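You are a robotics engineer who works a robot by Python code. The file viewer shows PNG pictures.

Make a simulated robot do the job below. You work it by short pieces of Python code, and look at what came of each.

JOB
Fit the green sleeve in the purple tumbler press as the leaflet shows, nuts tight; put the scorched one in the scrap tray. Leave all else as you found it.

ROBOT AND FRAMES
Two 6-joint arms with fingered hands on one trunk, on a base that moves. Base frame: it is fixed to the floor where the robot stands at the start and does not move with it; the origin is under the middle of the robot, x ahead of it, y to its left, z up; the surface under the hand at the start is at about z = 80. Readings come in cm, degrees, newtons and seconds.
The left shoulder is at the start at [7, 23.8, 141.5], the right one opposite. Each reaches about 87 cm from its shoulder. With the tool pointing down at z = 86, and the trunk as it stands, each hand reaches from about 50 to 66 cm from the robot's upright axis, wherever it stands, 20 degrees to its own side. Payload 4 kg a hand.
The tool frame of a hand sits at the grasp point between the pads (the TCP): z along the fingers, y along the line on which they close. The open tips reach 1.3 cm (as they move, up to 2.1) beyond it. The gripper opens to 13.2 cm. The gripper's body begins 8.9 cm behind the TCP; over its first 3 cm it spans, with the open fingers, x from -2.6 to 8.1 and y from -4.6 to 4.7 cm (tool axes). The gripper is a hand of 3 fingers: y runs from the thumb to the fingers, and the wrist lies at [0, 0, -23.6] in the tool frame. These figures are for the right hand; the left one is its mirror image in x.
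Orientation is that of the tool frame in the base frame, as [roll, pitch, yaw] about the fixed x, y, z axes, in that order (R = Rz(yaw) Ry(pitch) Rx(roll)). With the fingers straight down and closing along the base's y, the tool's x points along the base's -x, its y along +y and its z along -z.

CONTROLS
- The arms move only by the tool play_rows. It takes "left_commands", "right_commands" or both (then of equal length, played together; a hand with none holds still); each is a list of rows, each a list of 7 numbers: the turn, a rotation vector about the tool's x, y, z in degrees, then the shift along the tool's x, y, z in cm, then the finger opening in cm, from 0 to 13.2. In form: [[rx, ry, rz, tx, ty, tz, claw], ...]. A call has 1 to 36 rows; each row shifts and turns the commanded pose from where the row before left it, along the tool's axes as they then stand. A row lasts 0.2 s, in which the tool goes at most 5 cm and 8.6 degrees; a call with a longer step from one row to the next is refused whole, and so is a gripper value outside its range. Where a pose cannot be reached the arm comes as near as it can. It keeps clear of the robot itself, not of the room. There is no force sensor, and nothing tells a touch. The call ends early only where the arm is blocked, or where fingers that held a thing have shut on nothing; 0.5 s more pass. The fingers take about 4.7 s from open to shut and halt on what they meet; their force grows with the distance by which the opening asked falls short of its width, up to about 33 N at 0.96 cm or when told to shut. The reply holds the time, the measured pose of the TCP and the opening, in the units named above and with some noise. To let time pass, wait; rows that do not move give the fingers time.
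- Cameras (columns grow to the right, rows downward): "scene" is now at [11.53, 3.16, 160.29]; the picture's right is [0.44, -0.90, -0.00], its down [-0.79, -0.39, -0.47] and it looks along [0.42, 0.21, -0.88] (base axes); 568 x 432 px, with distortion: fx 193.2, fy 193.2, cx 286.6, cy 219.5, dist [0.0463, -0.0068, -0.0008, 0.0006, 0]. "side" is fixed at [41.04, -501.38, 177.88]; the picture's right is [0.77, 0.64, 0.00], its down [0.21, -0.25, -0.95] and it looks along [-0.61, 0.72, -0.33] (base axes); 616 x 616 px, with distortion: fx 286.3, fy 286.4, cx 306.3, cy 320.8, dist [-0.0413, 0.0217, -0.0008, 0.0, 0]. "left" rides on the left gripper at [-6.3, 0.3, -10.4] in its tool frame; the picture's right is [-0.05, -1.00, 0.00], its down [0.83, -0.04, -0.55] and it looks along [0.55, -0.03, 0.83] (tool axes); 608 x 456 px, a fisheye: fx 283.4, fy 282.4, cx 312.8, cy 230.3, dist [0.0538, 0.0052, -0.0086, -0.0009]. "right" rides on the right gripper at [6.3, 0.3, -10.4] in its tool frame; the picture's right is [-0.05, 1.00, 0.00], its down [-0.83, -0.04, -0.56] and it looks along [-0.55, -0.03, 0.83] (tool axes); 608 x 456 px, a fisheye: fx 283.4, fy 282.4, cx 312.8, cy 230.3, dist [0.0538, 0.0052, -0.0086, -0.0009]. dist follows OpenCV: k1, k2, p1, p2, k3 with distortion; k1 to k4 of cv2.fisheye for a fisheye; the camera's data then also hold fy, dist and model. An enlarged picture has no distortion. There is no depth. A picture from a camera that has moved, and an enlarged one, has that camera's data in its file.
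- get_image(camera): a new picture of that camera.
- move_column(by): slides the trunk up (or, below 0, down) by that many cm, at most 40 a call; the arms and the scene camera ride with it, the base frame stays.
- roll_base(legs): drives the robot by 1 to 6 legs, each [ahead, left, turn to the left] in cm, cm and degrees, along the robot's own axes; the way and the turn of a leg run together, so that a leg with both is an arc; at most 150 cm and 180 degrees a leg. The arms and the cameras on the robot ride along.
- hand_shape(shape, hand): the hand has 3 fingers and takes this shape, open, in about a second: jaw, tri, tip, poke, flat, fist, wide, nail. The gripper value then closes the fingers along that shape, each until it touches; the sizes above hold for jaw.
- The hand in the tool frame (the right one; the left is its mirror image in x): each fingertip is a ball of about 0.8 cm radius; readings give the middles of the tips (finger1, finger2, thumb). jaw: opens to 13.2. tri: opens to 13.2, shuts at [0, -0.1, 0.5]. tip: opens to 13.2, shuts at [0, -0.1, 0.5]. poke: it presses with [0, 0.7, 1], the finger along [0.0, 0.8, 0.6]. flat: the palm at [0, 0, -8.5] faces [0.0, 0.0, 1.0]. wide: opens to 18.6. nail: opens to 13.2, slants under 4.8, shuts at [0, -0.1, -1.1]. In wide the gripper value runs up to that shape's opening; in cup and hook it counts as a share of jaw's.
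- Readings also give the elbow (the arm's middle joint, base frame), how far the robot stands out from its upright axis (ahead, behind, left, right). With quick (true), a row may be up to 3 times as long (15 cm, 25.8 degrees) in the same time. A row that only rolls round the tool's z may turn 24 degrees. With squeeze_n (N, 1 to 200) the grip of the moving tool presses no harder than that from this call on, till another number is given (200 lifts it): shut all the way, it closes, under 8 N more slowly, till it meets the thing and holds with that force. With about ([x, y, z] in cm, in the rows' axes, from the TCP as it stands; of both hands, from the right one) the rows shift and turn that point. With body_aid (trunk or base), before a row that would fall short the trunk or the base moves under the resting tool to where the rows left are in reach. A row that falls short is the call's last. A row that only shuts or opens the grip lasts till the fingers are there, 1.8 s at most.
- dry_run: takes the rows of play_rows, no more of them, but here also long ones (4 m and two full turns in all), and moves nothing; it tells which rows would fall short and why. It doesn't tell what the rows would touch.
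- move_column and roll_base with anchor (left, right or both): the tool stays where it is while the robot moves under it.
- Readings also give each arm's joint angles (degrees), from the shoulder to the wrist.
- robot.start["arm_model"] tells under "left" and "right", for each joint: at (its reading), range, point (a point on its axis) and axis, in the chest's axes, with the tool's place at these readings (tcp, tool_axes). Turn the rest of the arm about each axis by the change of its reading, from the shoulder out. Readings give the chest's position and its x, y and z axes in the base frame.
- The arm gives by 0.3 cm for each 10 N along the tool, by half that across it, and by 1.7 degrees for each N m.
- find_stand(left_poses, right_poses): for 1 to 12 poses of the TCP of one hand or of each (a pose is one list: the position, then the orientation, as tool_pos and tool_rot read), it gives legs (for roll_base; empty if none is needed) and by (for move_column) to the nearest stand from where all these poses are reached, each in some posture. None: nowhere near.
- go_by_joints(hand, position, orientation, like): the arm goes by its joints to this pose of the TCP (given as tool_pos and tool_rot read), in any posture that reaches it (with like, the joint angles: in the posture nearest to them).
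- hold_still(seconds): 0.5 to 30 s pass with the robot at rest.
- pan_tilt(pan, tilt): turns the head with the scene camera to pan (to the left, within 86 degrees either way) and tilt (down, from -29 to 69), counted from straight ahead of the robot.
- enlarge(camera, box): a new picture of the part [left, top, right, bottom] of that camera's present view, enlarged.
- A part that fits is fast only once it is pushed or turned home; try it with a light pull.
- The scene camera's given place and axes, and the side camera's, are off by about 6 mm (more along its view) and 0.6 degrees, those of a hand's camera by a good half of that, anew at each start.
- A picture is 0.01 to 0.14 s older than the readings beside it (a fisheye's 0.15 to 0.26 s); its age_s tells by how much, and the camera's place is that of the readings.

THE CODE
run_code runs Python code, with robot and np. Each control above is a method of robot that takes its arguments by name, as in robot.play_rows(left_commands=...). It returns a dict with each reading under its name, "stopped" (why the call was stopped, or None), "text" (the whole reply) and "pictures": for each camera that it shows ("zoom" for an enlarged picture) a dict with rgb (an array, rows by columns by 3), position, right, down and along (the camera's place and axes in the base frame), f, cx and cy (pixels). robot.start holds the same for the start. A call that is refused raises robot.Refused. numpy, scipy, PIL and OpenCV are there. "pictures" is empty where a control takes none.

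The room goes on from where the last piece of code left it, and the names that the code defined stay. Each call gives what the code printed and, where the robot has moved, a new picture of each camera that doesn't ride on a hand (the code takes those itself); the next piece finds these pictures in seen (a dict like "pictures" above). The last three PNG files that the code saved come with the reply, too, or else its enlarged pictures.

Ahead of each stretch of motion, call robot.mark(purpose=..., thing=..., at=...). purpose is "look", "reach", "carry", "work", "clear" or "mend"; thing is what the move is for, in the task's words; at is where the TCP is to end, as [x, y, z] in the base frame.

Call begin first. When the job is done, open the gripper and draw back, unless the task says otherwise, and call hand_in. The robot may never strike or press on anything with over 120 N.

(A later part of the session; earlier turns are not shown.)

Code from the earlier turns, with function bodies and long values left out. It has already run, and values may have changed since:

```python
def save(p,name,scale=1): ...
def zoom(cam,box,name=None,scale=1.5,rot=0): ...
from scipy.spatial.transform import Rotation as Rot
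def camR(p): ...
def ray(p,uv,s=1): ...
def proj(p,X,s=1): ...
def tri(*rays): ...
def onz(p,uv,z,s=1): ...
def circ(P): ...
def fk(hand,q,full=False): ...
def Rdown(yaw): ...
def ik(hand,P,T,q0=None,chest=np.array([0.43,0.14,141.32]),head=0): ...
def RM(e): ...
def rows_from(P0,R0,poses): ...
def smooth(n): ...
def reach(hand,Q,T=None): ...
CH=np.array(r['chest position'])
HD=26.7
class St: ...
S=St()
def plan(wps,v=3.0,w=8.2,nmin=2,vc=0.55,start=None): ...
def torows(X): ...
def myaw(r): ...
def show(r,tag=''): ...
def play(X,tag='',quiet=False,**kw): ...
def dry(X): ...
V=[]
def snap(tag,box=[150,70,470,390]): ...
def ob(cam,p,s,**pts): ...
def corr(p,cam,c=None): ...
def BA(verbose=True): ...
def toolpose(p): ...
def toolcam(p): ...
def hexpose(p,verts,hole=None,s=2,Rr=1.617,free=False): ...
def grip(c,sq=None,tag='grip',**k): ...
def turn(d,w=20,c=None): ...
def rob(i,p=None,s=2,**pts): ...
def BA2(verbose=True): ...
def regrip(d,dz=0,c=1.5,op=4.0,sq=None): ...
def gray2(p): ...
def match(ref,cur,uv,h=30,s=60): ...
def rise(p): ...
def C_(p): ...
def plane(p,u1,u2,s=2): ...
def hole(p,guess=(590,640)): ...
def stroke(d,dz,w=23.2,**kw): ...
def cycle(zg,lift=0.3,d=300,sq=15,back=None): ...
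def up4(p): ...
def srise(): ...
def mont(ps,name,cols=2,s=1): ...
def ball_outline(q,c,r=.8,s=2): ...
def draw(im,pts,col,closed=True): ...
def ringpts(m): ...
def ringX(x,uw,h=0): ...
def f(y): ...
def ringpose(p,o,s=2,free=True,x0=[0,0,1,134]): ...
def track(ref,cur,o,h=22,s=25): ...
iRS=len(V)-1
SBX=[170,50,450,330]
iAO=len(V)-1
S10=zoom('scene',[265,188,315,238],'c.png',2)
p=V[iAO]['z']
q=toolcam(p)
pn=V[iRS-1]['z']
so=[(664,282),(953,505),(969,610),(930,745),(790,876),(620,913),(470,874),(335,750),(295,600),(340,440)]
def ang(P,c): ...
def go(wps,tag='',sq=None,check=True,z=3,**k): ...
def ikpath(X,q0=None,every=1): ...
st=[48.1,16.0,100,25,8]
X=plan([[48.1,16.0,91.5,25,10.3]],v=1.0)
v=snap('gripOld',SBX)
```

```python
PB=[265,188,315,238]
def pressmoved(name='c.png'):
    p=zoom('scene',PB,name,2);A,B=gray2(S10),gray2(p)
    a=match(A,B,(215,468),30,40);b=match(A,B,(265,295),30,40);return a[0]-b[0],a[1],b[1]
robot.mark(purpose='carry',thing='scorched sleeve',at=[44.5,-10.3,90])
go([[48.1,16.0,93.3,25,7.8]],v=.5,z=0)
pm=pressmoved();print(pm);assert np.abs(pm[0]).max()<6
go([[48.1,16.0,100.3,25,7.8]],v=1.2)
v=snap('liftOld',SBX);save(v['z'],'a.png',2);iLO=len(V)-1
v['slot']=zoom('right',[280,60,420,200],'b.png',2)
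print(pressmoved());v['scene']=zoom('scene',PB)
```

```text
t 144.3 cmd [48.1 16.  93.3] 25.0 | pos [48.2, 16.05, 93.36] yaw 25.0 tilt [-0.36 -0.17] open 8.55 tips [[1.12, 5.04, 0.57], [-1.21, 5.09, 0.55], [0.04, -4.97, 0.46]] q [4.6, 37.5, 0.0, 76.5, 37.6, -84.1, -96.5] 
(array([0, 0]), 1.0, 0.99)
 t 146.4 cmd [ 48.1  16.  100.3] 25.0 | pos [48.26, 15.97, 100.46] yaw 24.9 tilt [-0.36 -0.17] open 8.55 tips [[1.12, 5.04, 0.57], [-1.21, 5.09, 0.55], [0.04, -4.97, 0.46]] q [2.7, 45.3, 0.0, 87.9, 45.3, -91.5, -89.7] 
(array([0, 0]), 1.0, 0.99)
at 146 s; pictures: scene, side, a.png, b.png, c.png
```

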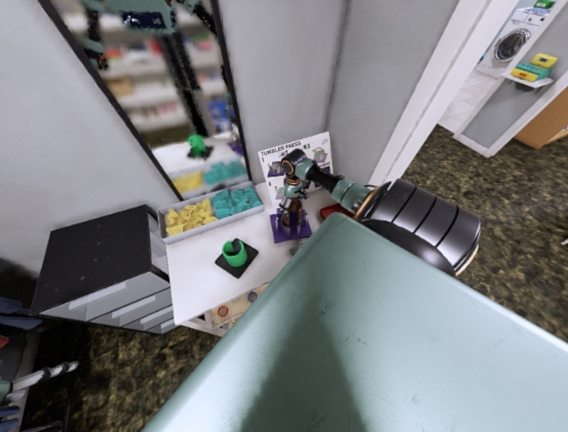

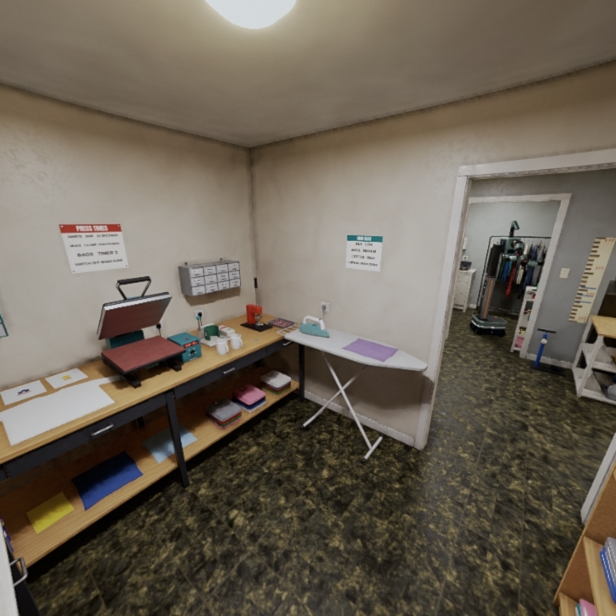

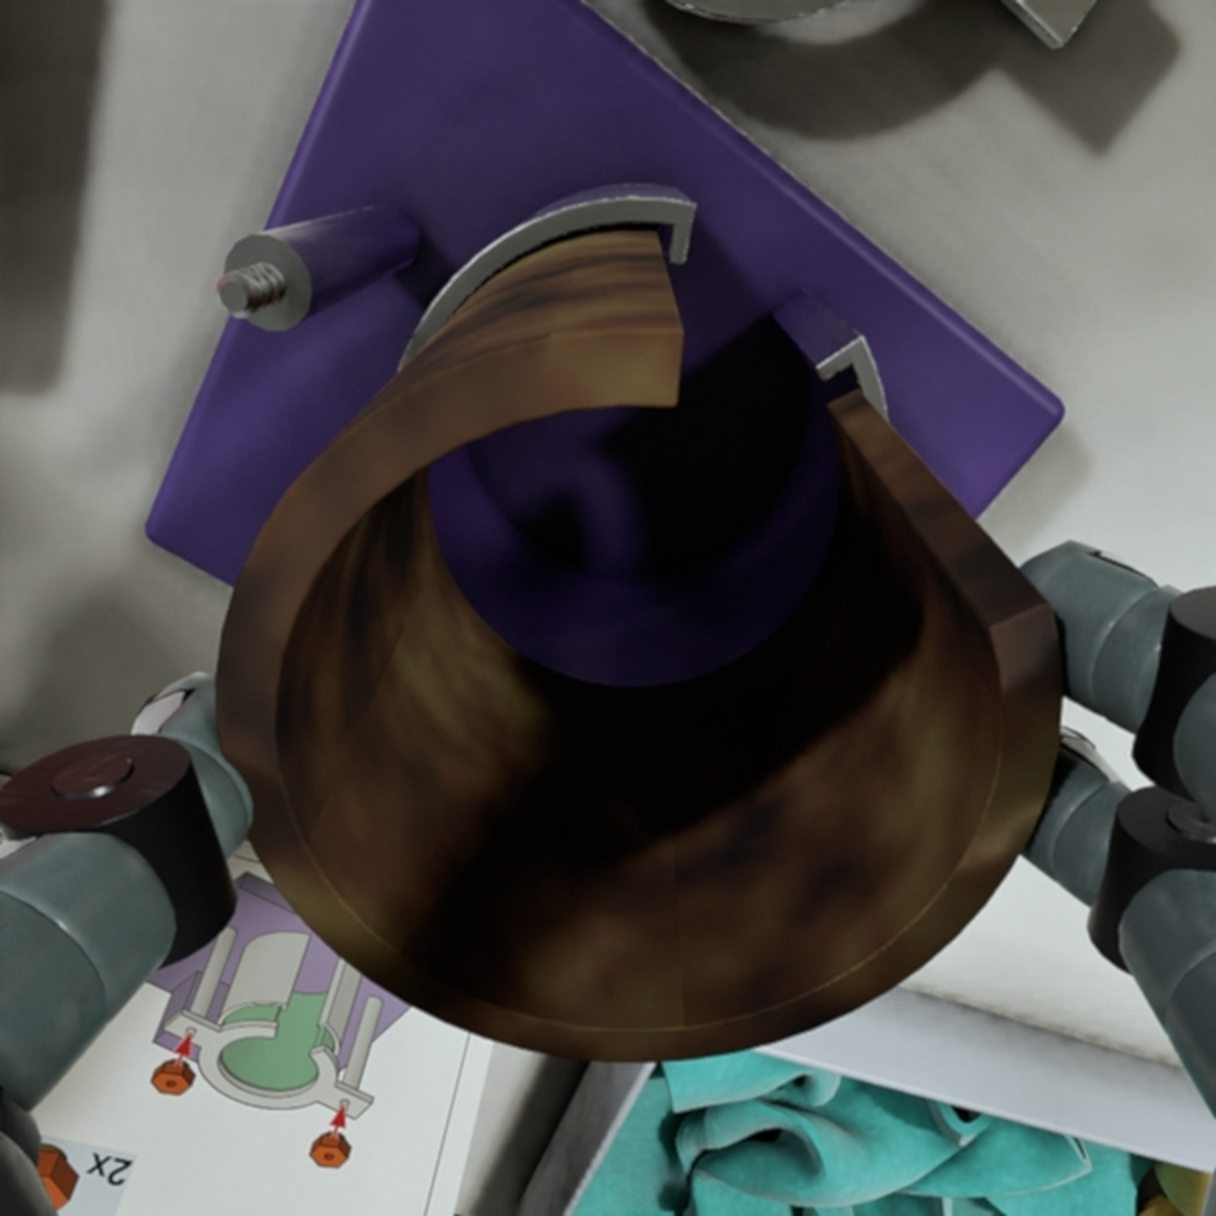

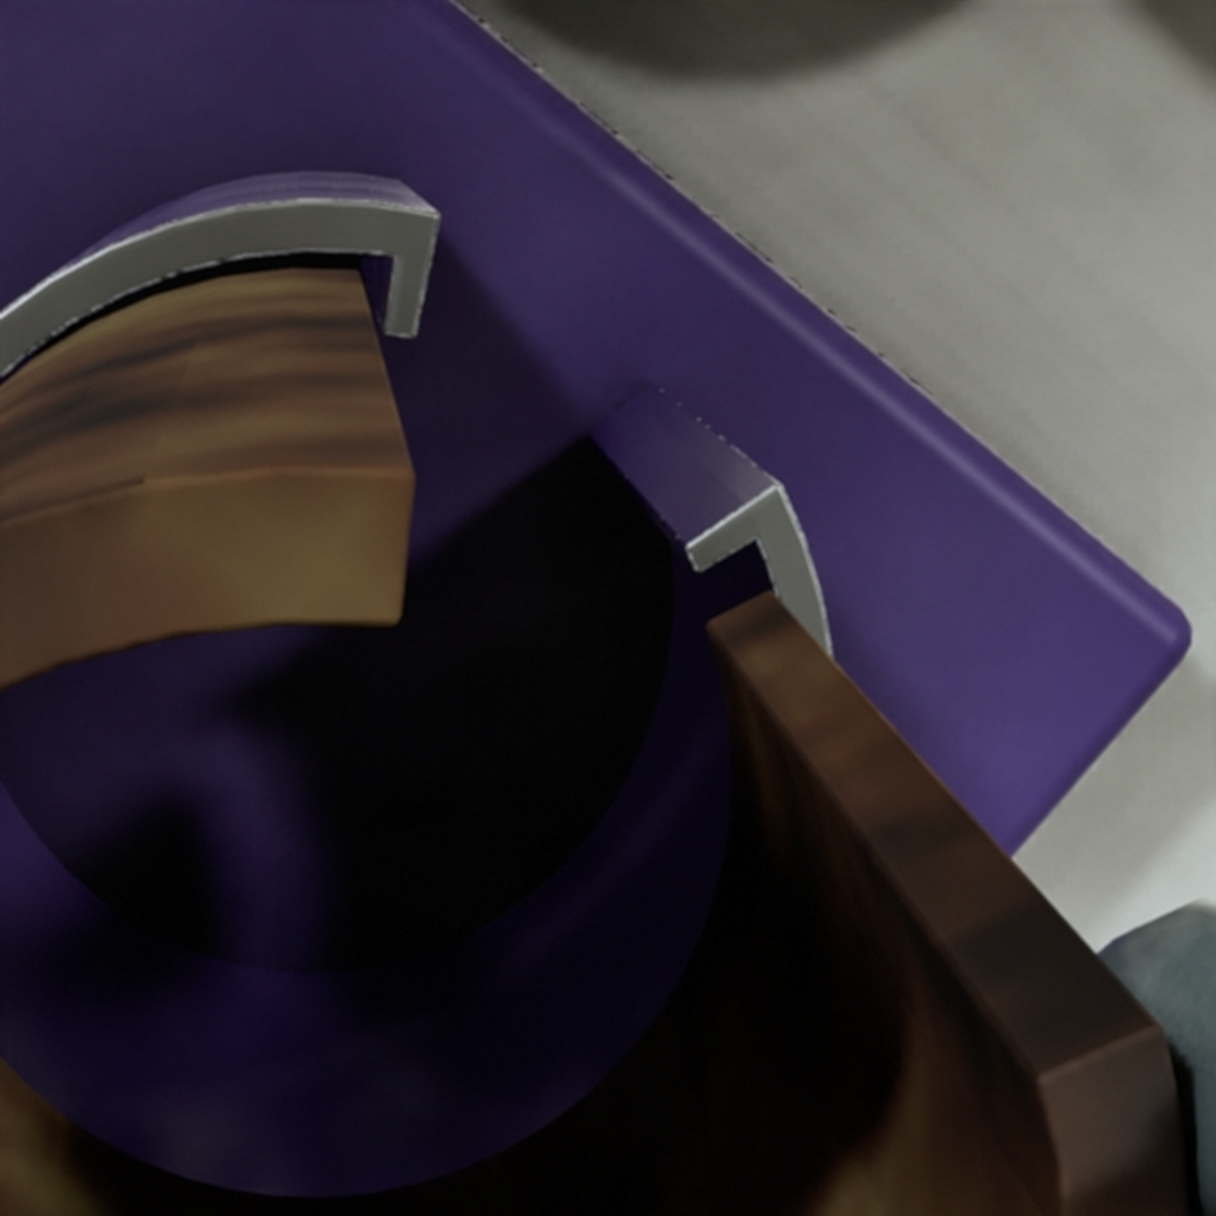

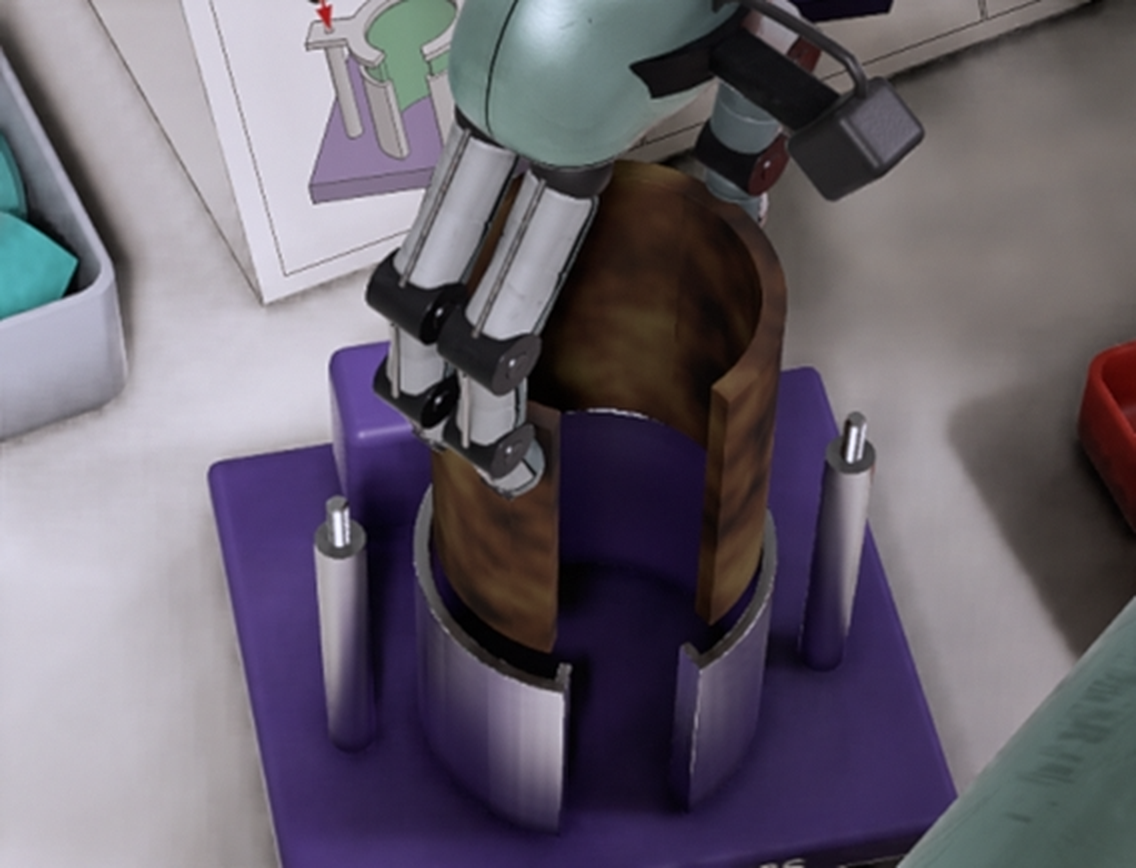

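```python
go([[48.1,15.8,104.6,25,7.8],[47.5,3.5,104.6,25,7.8],[45,-8.3,97.5,25,7.8],[44.4,-10.3,91.8,25,7.8]],v=2.2)
v=snap('overTray',[110,20,510,400]);save(v['z'],'a.png',2)
zoom('scene',[300,180,360,240],'b.png',2)
```

```text
t 151.6 cmd [ 44.4 -10.3  91.8] 25.0 | pos [44.4, -10.25, 91.91] yaw 25.0 tilt [-0.05 -0.13] open 8.54 tips [[1.12, 5.04, 0.57], [-1.21, 5.09, 0.55], [0.04, -4.97, 0.46]] q [-6.6, 57.9, 0.0, 46.4, 70.1, -63.3, -129.0]
at 152 s; pictures: scene, side, a.png, b.png
```

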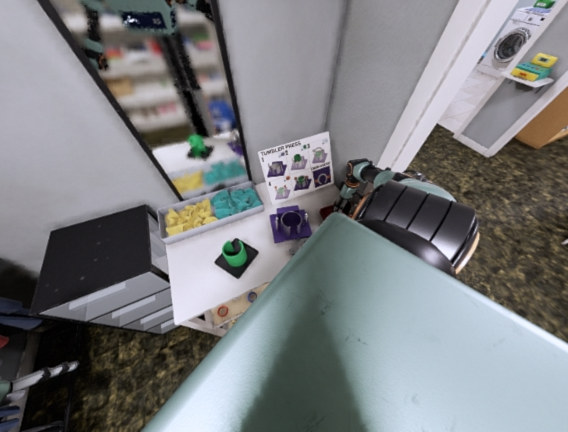

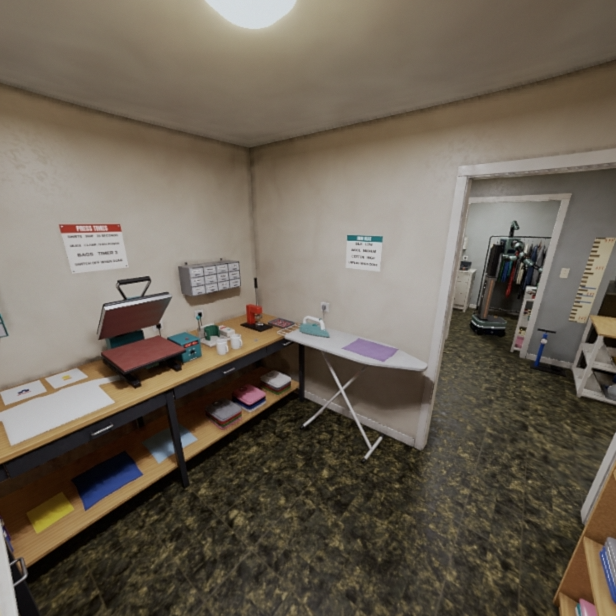

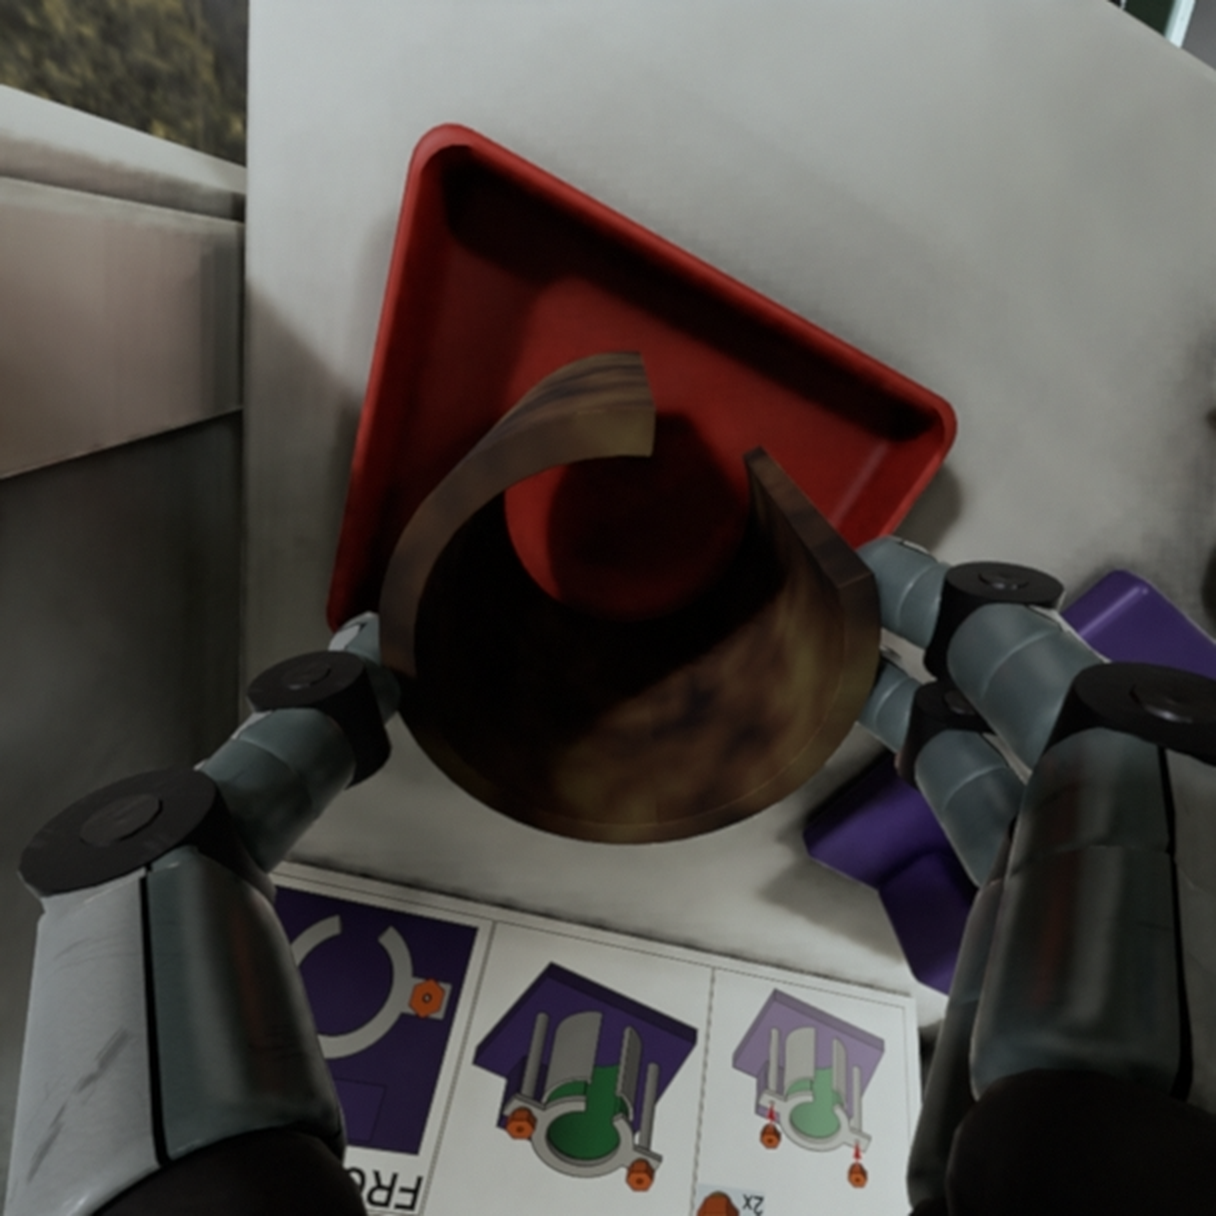

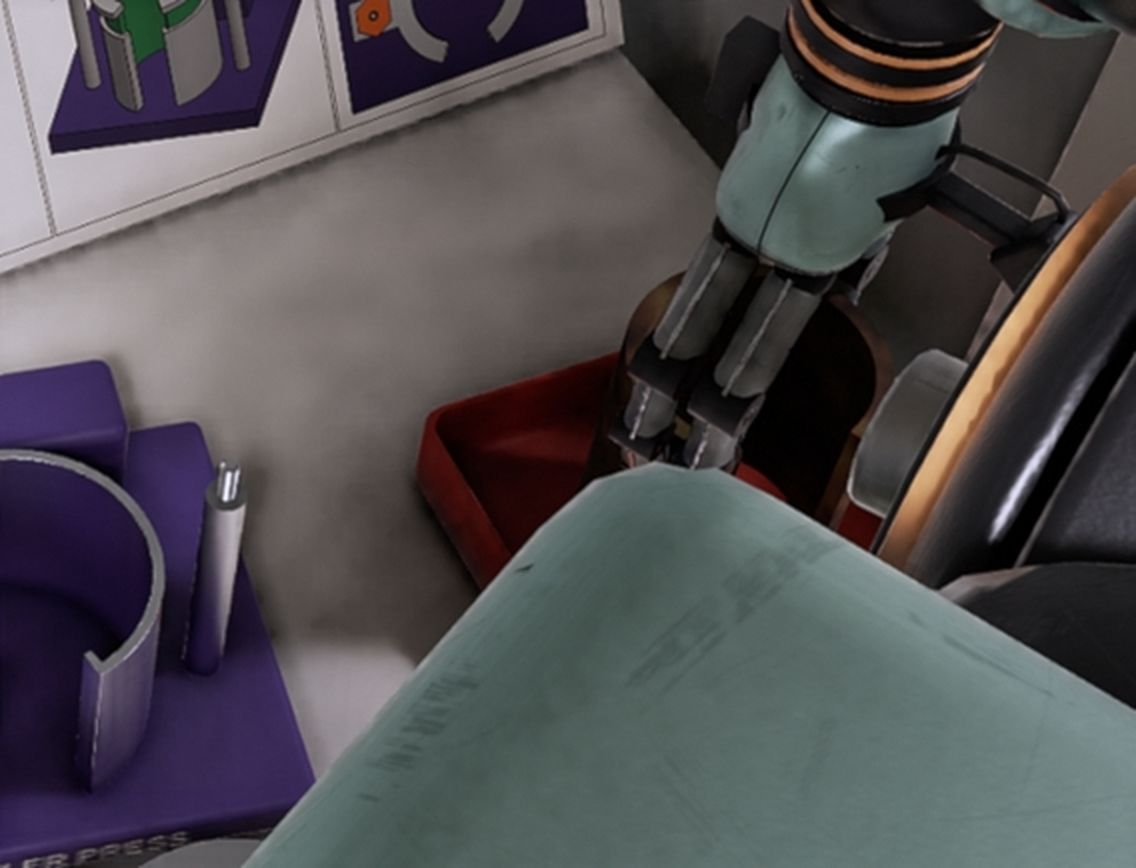

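```python
q=toolcam(V[iLO]['z']);T_=onz(q,(1047,603),-.55,2)
zs=np.arange(8,12,.02);zb=zs[np.argmin([np.linalg.norm(onz(q,(861,391),z,2)[:2]-T_[:2]) for z in zs])];print(T_,zb,onz(q,(861,391),zb,2))
zset=80.2+np.clip(zb,9.4,10)
go([[44.4,-10.3,zset,25,7.8]],v=.5,z=2)
v=snap('setOld',SBX)
robot.mark(purpose='clear',thing='scorched sleeve',at=[44.4,-10.3,zset])
play([[*S.P,25,9.3],[*S.P,25,10.6]])
v=snap('relOld',SBX);mont([V[-2]['z'],v['z']],'a.png',s=1.3)
```

```text
[ 1.8   4.23 -0.55] 9.279999999999973 [1.85 4.28 9.28]
 t 153.3 cmd [ 44.4 -10.3  89.6] 25.0 | pos [44.46, -10.25, 89.91] yaw 25.0 tilt [ 0.04 -0.09] open 8.54 tips [[1.12, 5.04, 0.57], [-1.21, 5.09, 0.55], [0.04, -4.97, 0.46]] q [0.1, 54.1, 0.0, 38.4, 65.6, -62.5, -133.8] 
 t 154.7 cmd [ 44.4 -10.3  89.6] 25.0 | pos [44.58, -10.19, 89.87] yaw 25.0 tilt [ 0.04 -0.09] open 10.37 tips [[1.26, 6.03, 0.54], [-1.18, 6.15, 0.57], [0.02, -6.11, 0.48]] q [0.1, 54.0, 0.0, 38.5, 65.6, -62.5, -133.7]
at 155 s; pictures: scene, side, a.png
```

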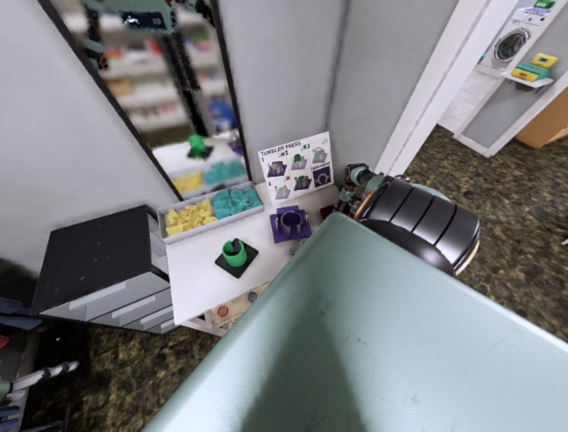

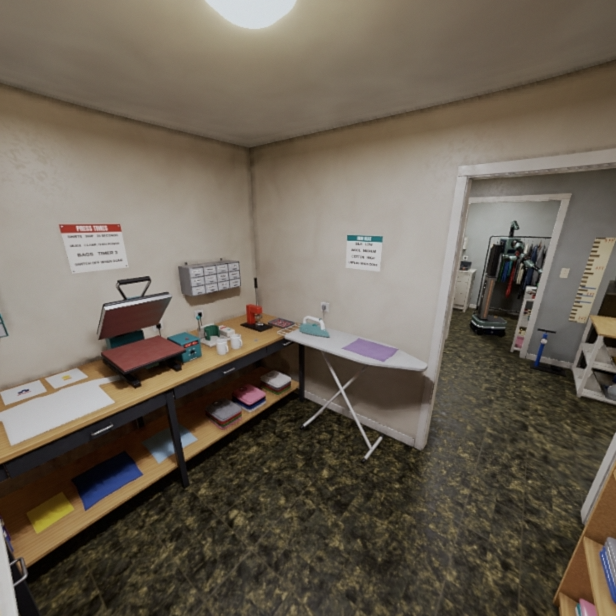

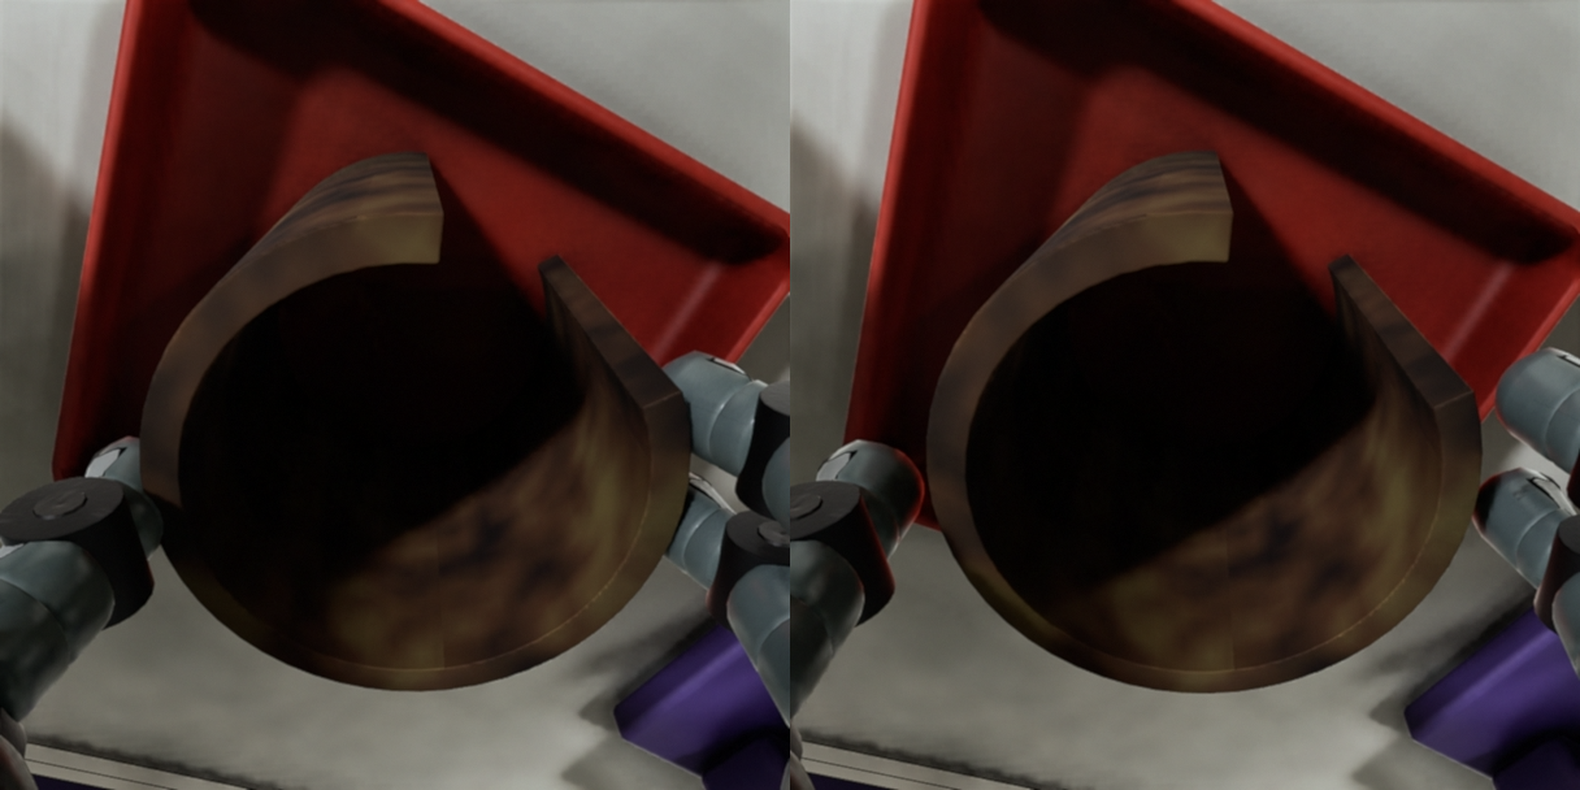

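```python
robot.mark(purpose='reach',thing='green sleeve',at=[43.9,46.6,89.6])
go([[44.4,-10.3,92.5,24,10.8],[45,-4,97.5,0,11],[45.5,16,98.5,-70,11.2],[45,36,97.5,-135,11.3],[43.9,46.6,92.6,-167.8,11.3]],v=3.0)
v=snap('aboveGreen',SBX);save(v['z'],'a.png',2);iAG=len(V)-1
zoom('scene',[265,180,355,245],'b.png',2)
```

```text
t 162.2 cmd [43.9 46.6 92.6] -167.8 | pos [44.08, 46.64, 92.71] yaw -167.7 tilt [0.06 0.22] open 11.21 tips [[1.14, 6.38, 0.42], [-1.18, 6.4, 0.46], [-0.05, -6.58, 0.4]] q [20.1, -4.2, 0.0, 70.9, -3.8, -90.8, 105.8]
at 162 s; pictures: scene, side, a.png, b.png
```

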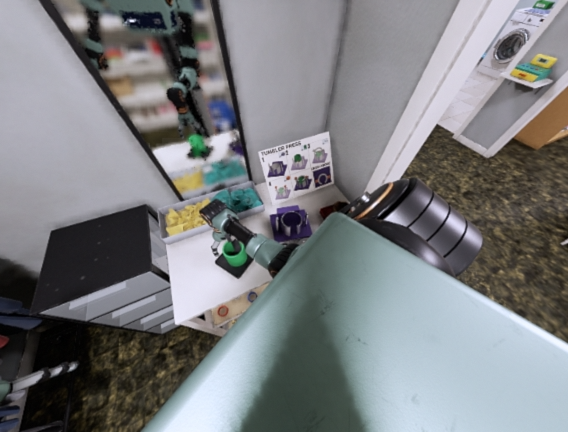

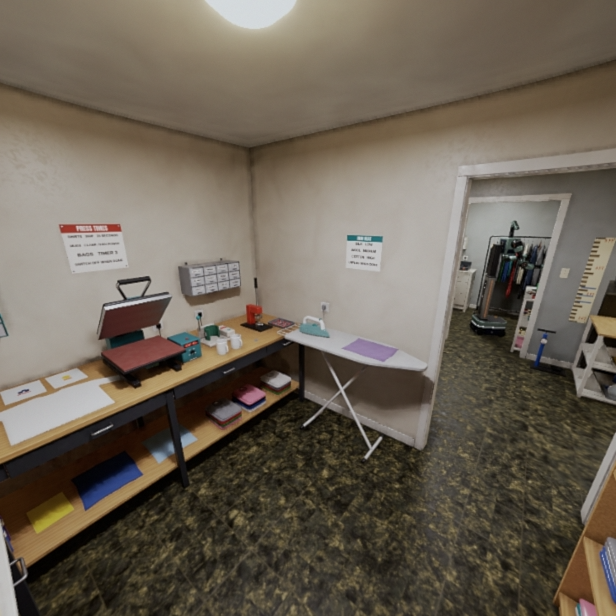

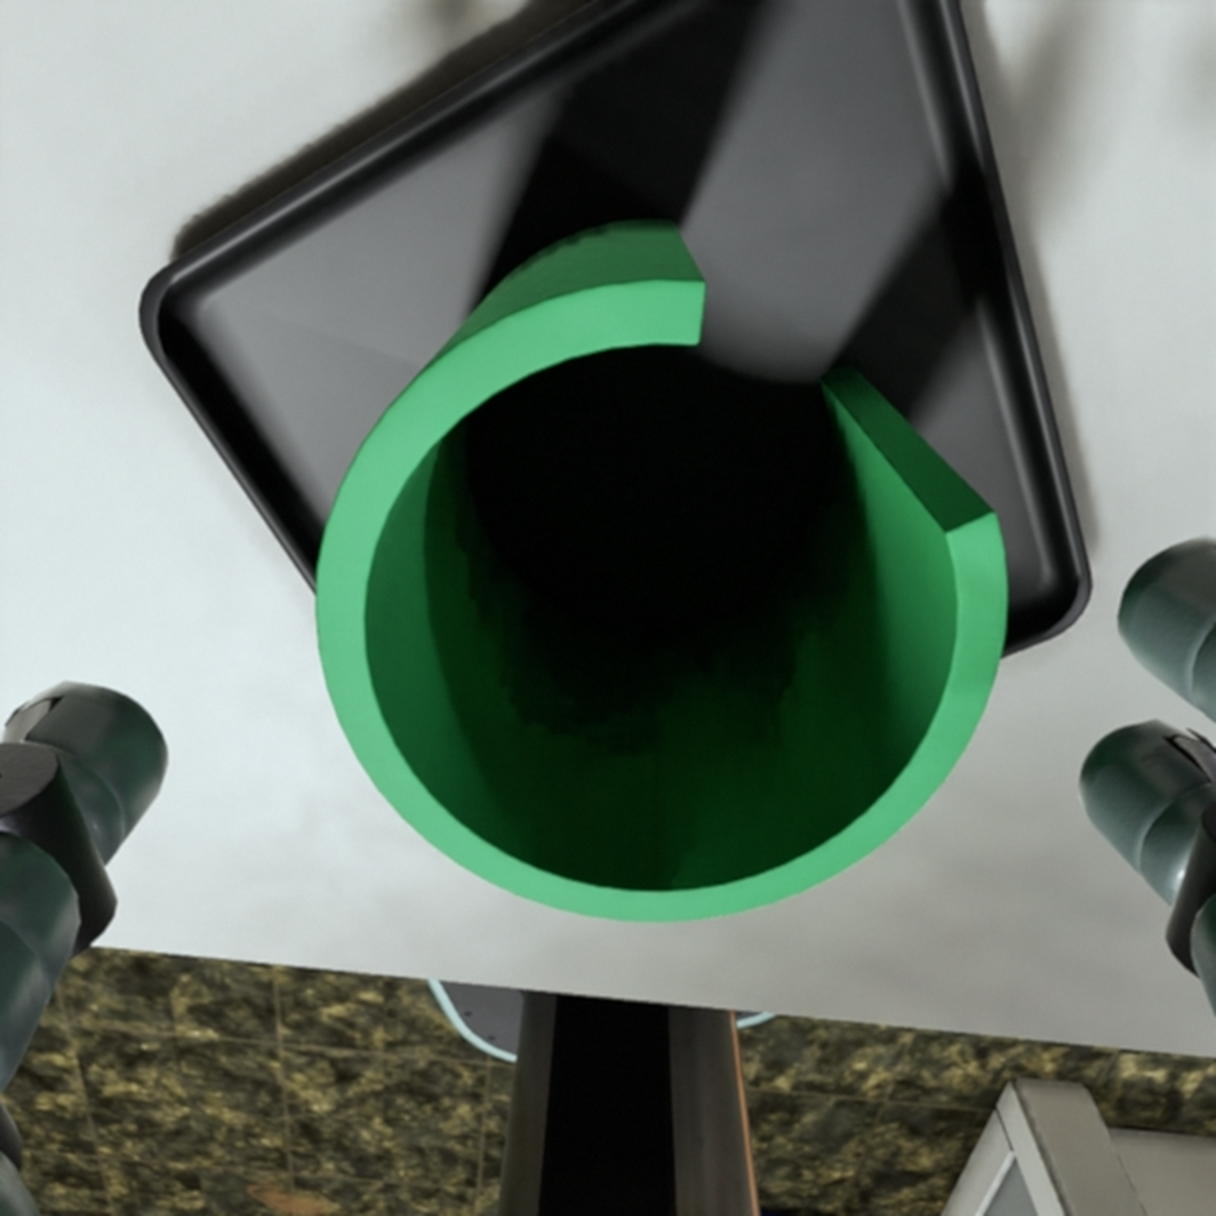

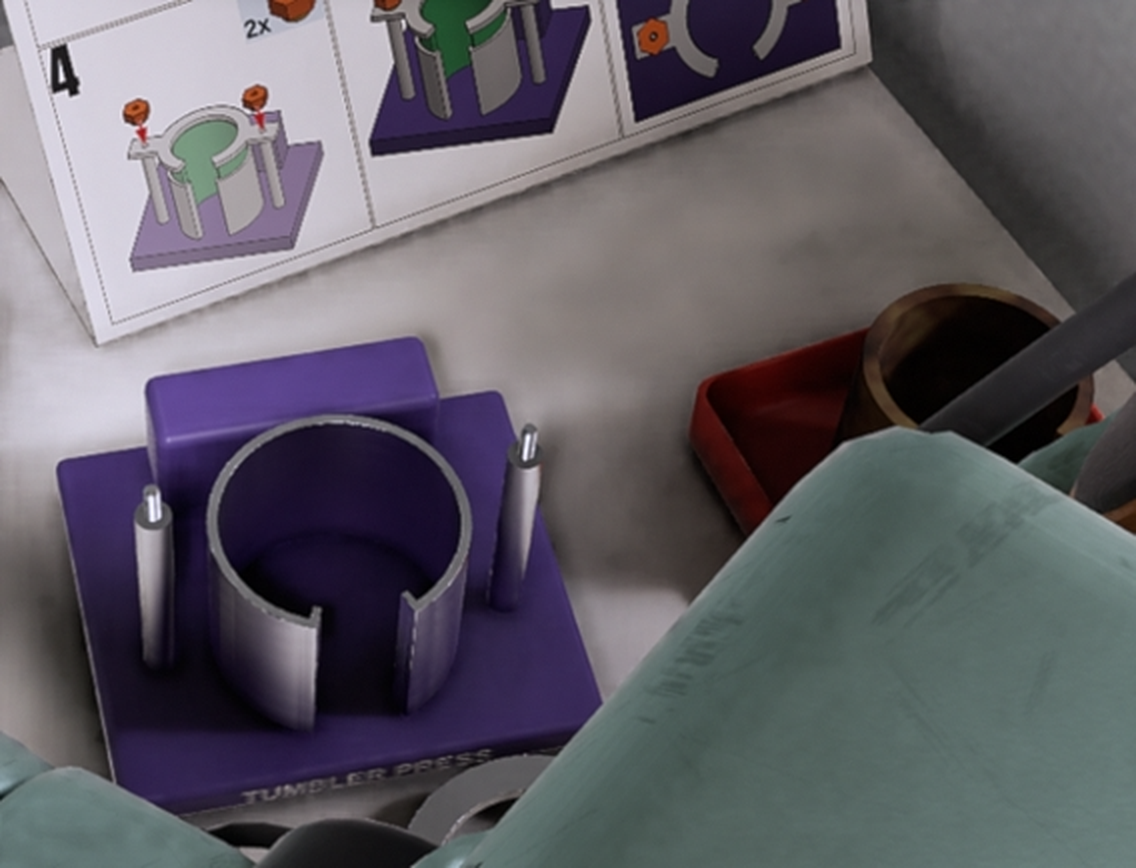

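```python
def sleevepose(p,outer,ends,R=4.56,s=2):
    q=toolcam(p);c0=circ([onz(q,u,0,s) for u in outer]);cz=q['position'][2];z=cz-cz*R/c0[1]
    c=circ([onz(q,u,z,s) for u in outer]);a=[ang(onz(q,u,z,s),c[0]) for u in ends]
    return np.r_[c[0],z],float(np.mean(a)),a,c[2]
old=sleevepose(V[iLO]['z'],[(683,332),(1047,603),(1062,700),(1000,890),(830,1022),(620,1061),(400,1003),(216,690),(300,475)],[(683,332),(1047,603),(677,404),(989,629)]);print(old)
gr=sleevepose(V[iAG]['z'],[(705,282),(995,512),(1008,600),(950,775),(820,881),(660,922),(480,872),(316,610),(366,440)],[(705,282),(995,512),(699,344),(946,532)]);print(gr)
d=gr[0]-old[0];Q=S.P+S.R@d;yw=S.yaw-(gr[1]-old[1]);print(Q,yw)
assert np.linalg.norm(Q-[43.9,46.6,89.6])<1
X=plan([[Q[0],Q[1],91.2,yw,10.9],[*Q,yw,10.2]],v=1.0)
play(np.vstack([X,X[-1],[*Q,yw,7.8],[*Q,yw,7.8]]),squeeze_n=16)
v=snap('gripGreen',SBX);save(v['z'],'a.png',2);iGG=len(V)-1
```

```text
(array([-0.02,  0.04, -0.63]), 36.849999999999994, [7.6, 65.9, 7.8, 66.1], np.float64(0.025))
(array([0.03, 0.39, 2.28]), 37.425, [8.0, 66.9, 8.2, 66.6], np.float64(0.026))
[44.02 46.27 89.69] -168.375
 t 164.6 cmd [44.02 46.27 89.69] -168.4 | pos [44.21, 46.22, 89.95] yaw -168.2 tilt [-0.  0.] open 8.46 tips [[1.24, 5.0, 0.65], [-1.16, 4.97, 0.53], [-0.03, -5.09, 0.35]] q [20.7, -3.4, 0.0, 64.7, -3.1, -85.3, 106.4]
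at 165 s; pictures: scene, side, a.png
```

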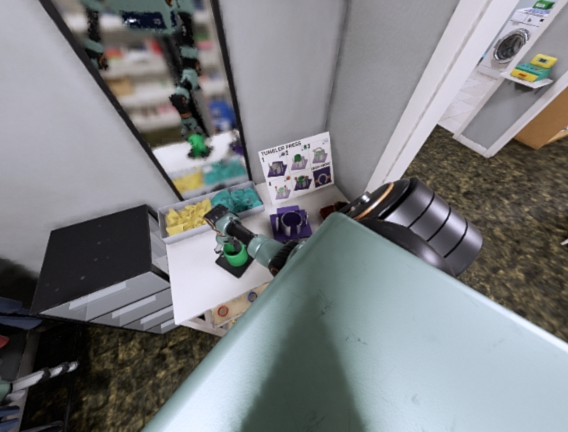

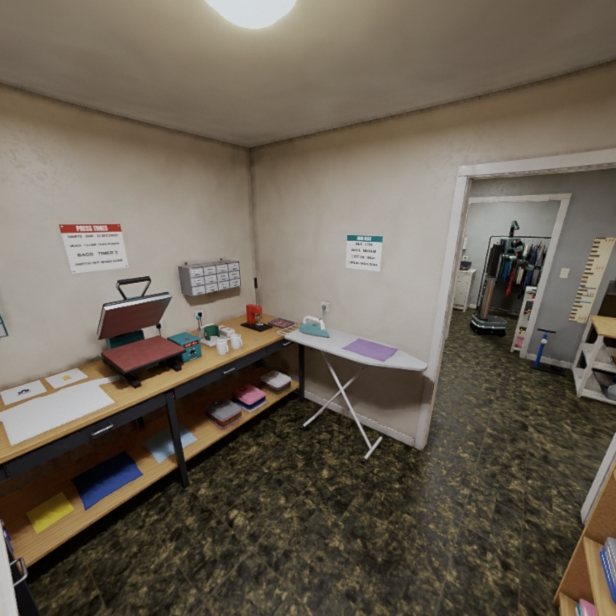

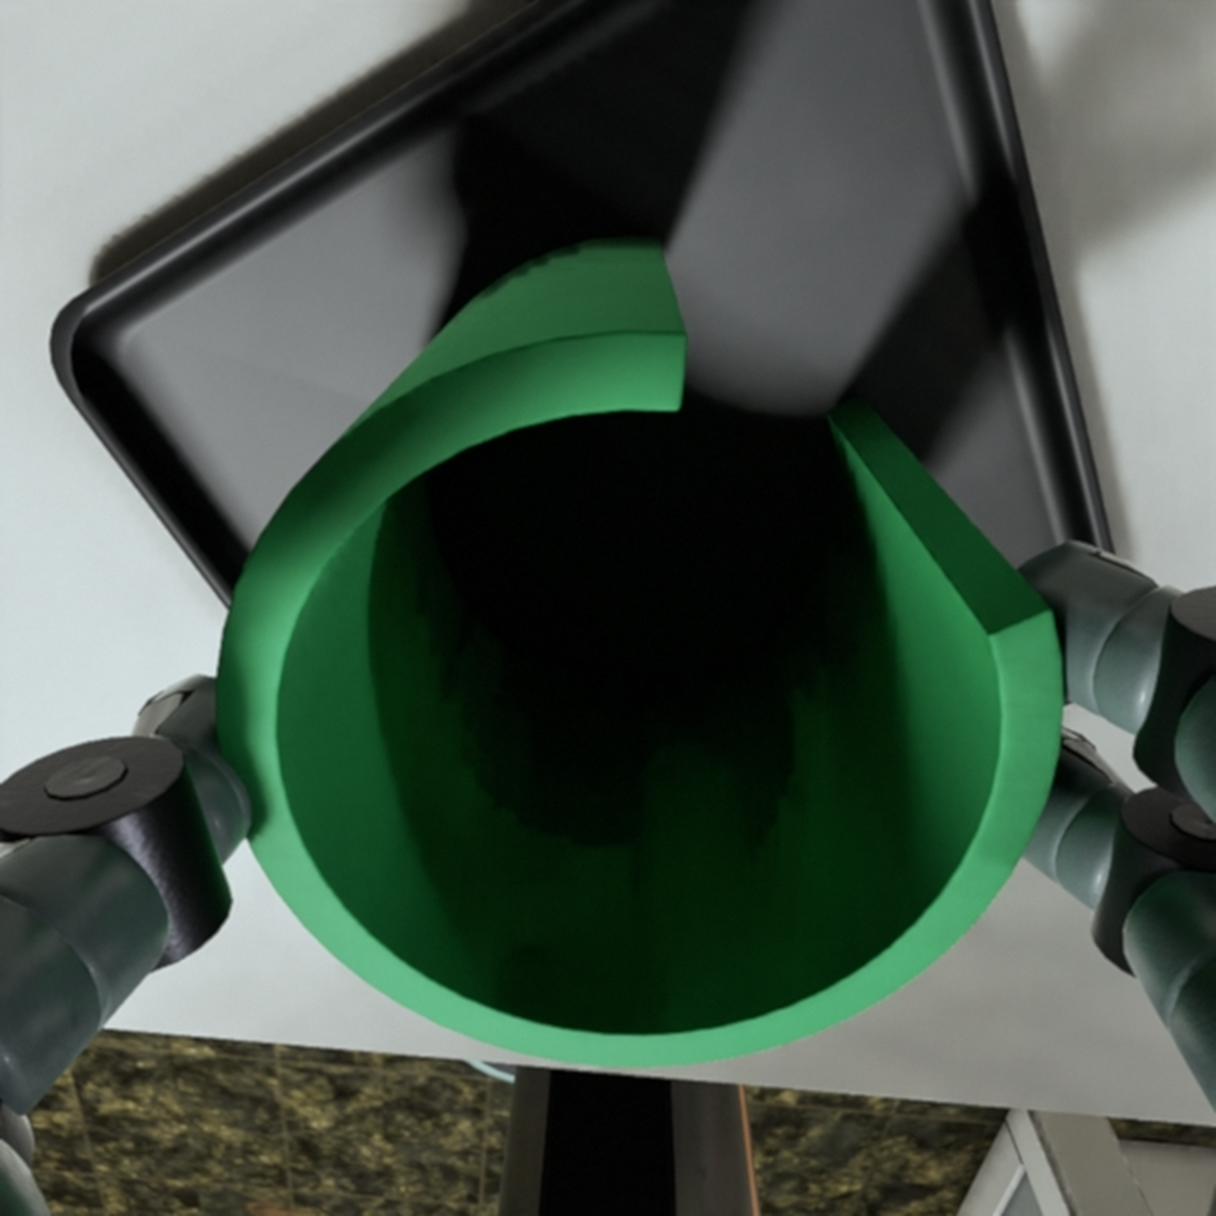

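```python
robot.mark(purpose='carry',thing='green sleeve',at=[48.1,16.0,91.5])
go([[44.05,46.2,92.3,-162,7.8],[46,40,101,-105,7.8],[47.5,30,104.6,-50,7.8],[48.1,16.8,104.6,10,7.8],[48.1,16.0,102.6,22,7.8],[48.1,16.0,100.3,25,7.8]],v=2.0)
v=snap('greenOver',SBX);iGOv=len(V)-1
v['slot']=zoom('right',[280,60,420,200],'b.png',2);save(v['z'],'a.png',2)
print(pressmoved())
```

```text
t 171.6 cmd [ 48.1  16.  100.3] 25.0 | pos [48.18, 16.03, 100.25] yaw 24.9 tilt [0.18 0.08] open 8.45 tips [[1.24, 5.0, 0.65], [-1.16, 4.97, 0.53], [-0.03, -5.09, 0.35]] q [2.0, 45.8, 0.0, 88.4, 45.8, -90.6, -89.3] 
(array([0, 0]), 1.0, 0.99)
at 172 s; pictures: scene, side, b.png, a.png, c.png
```

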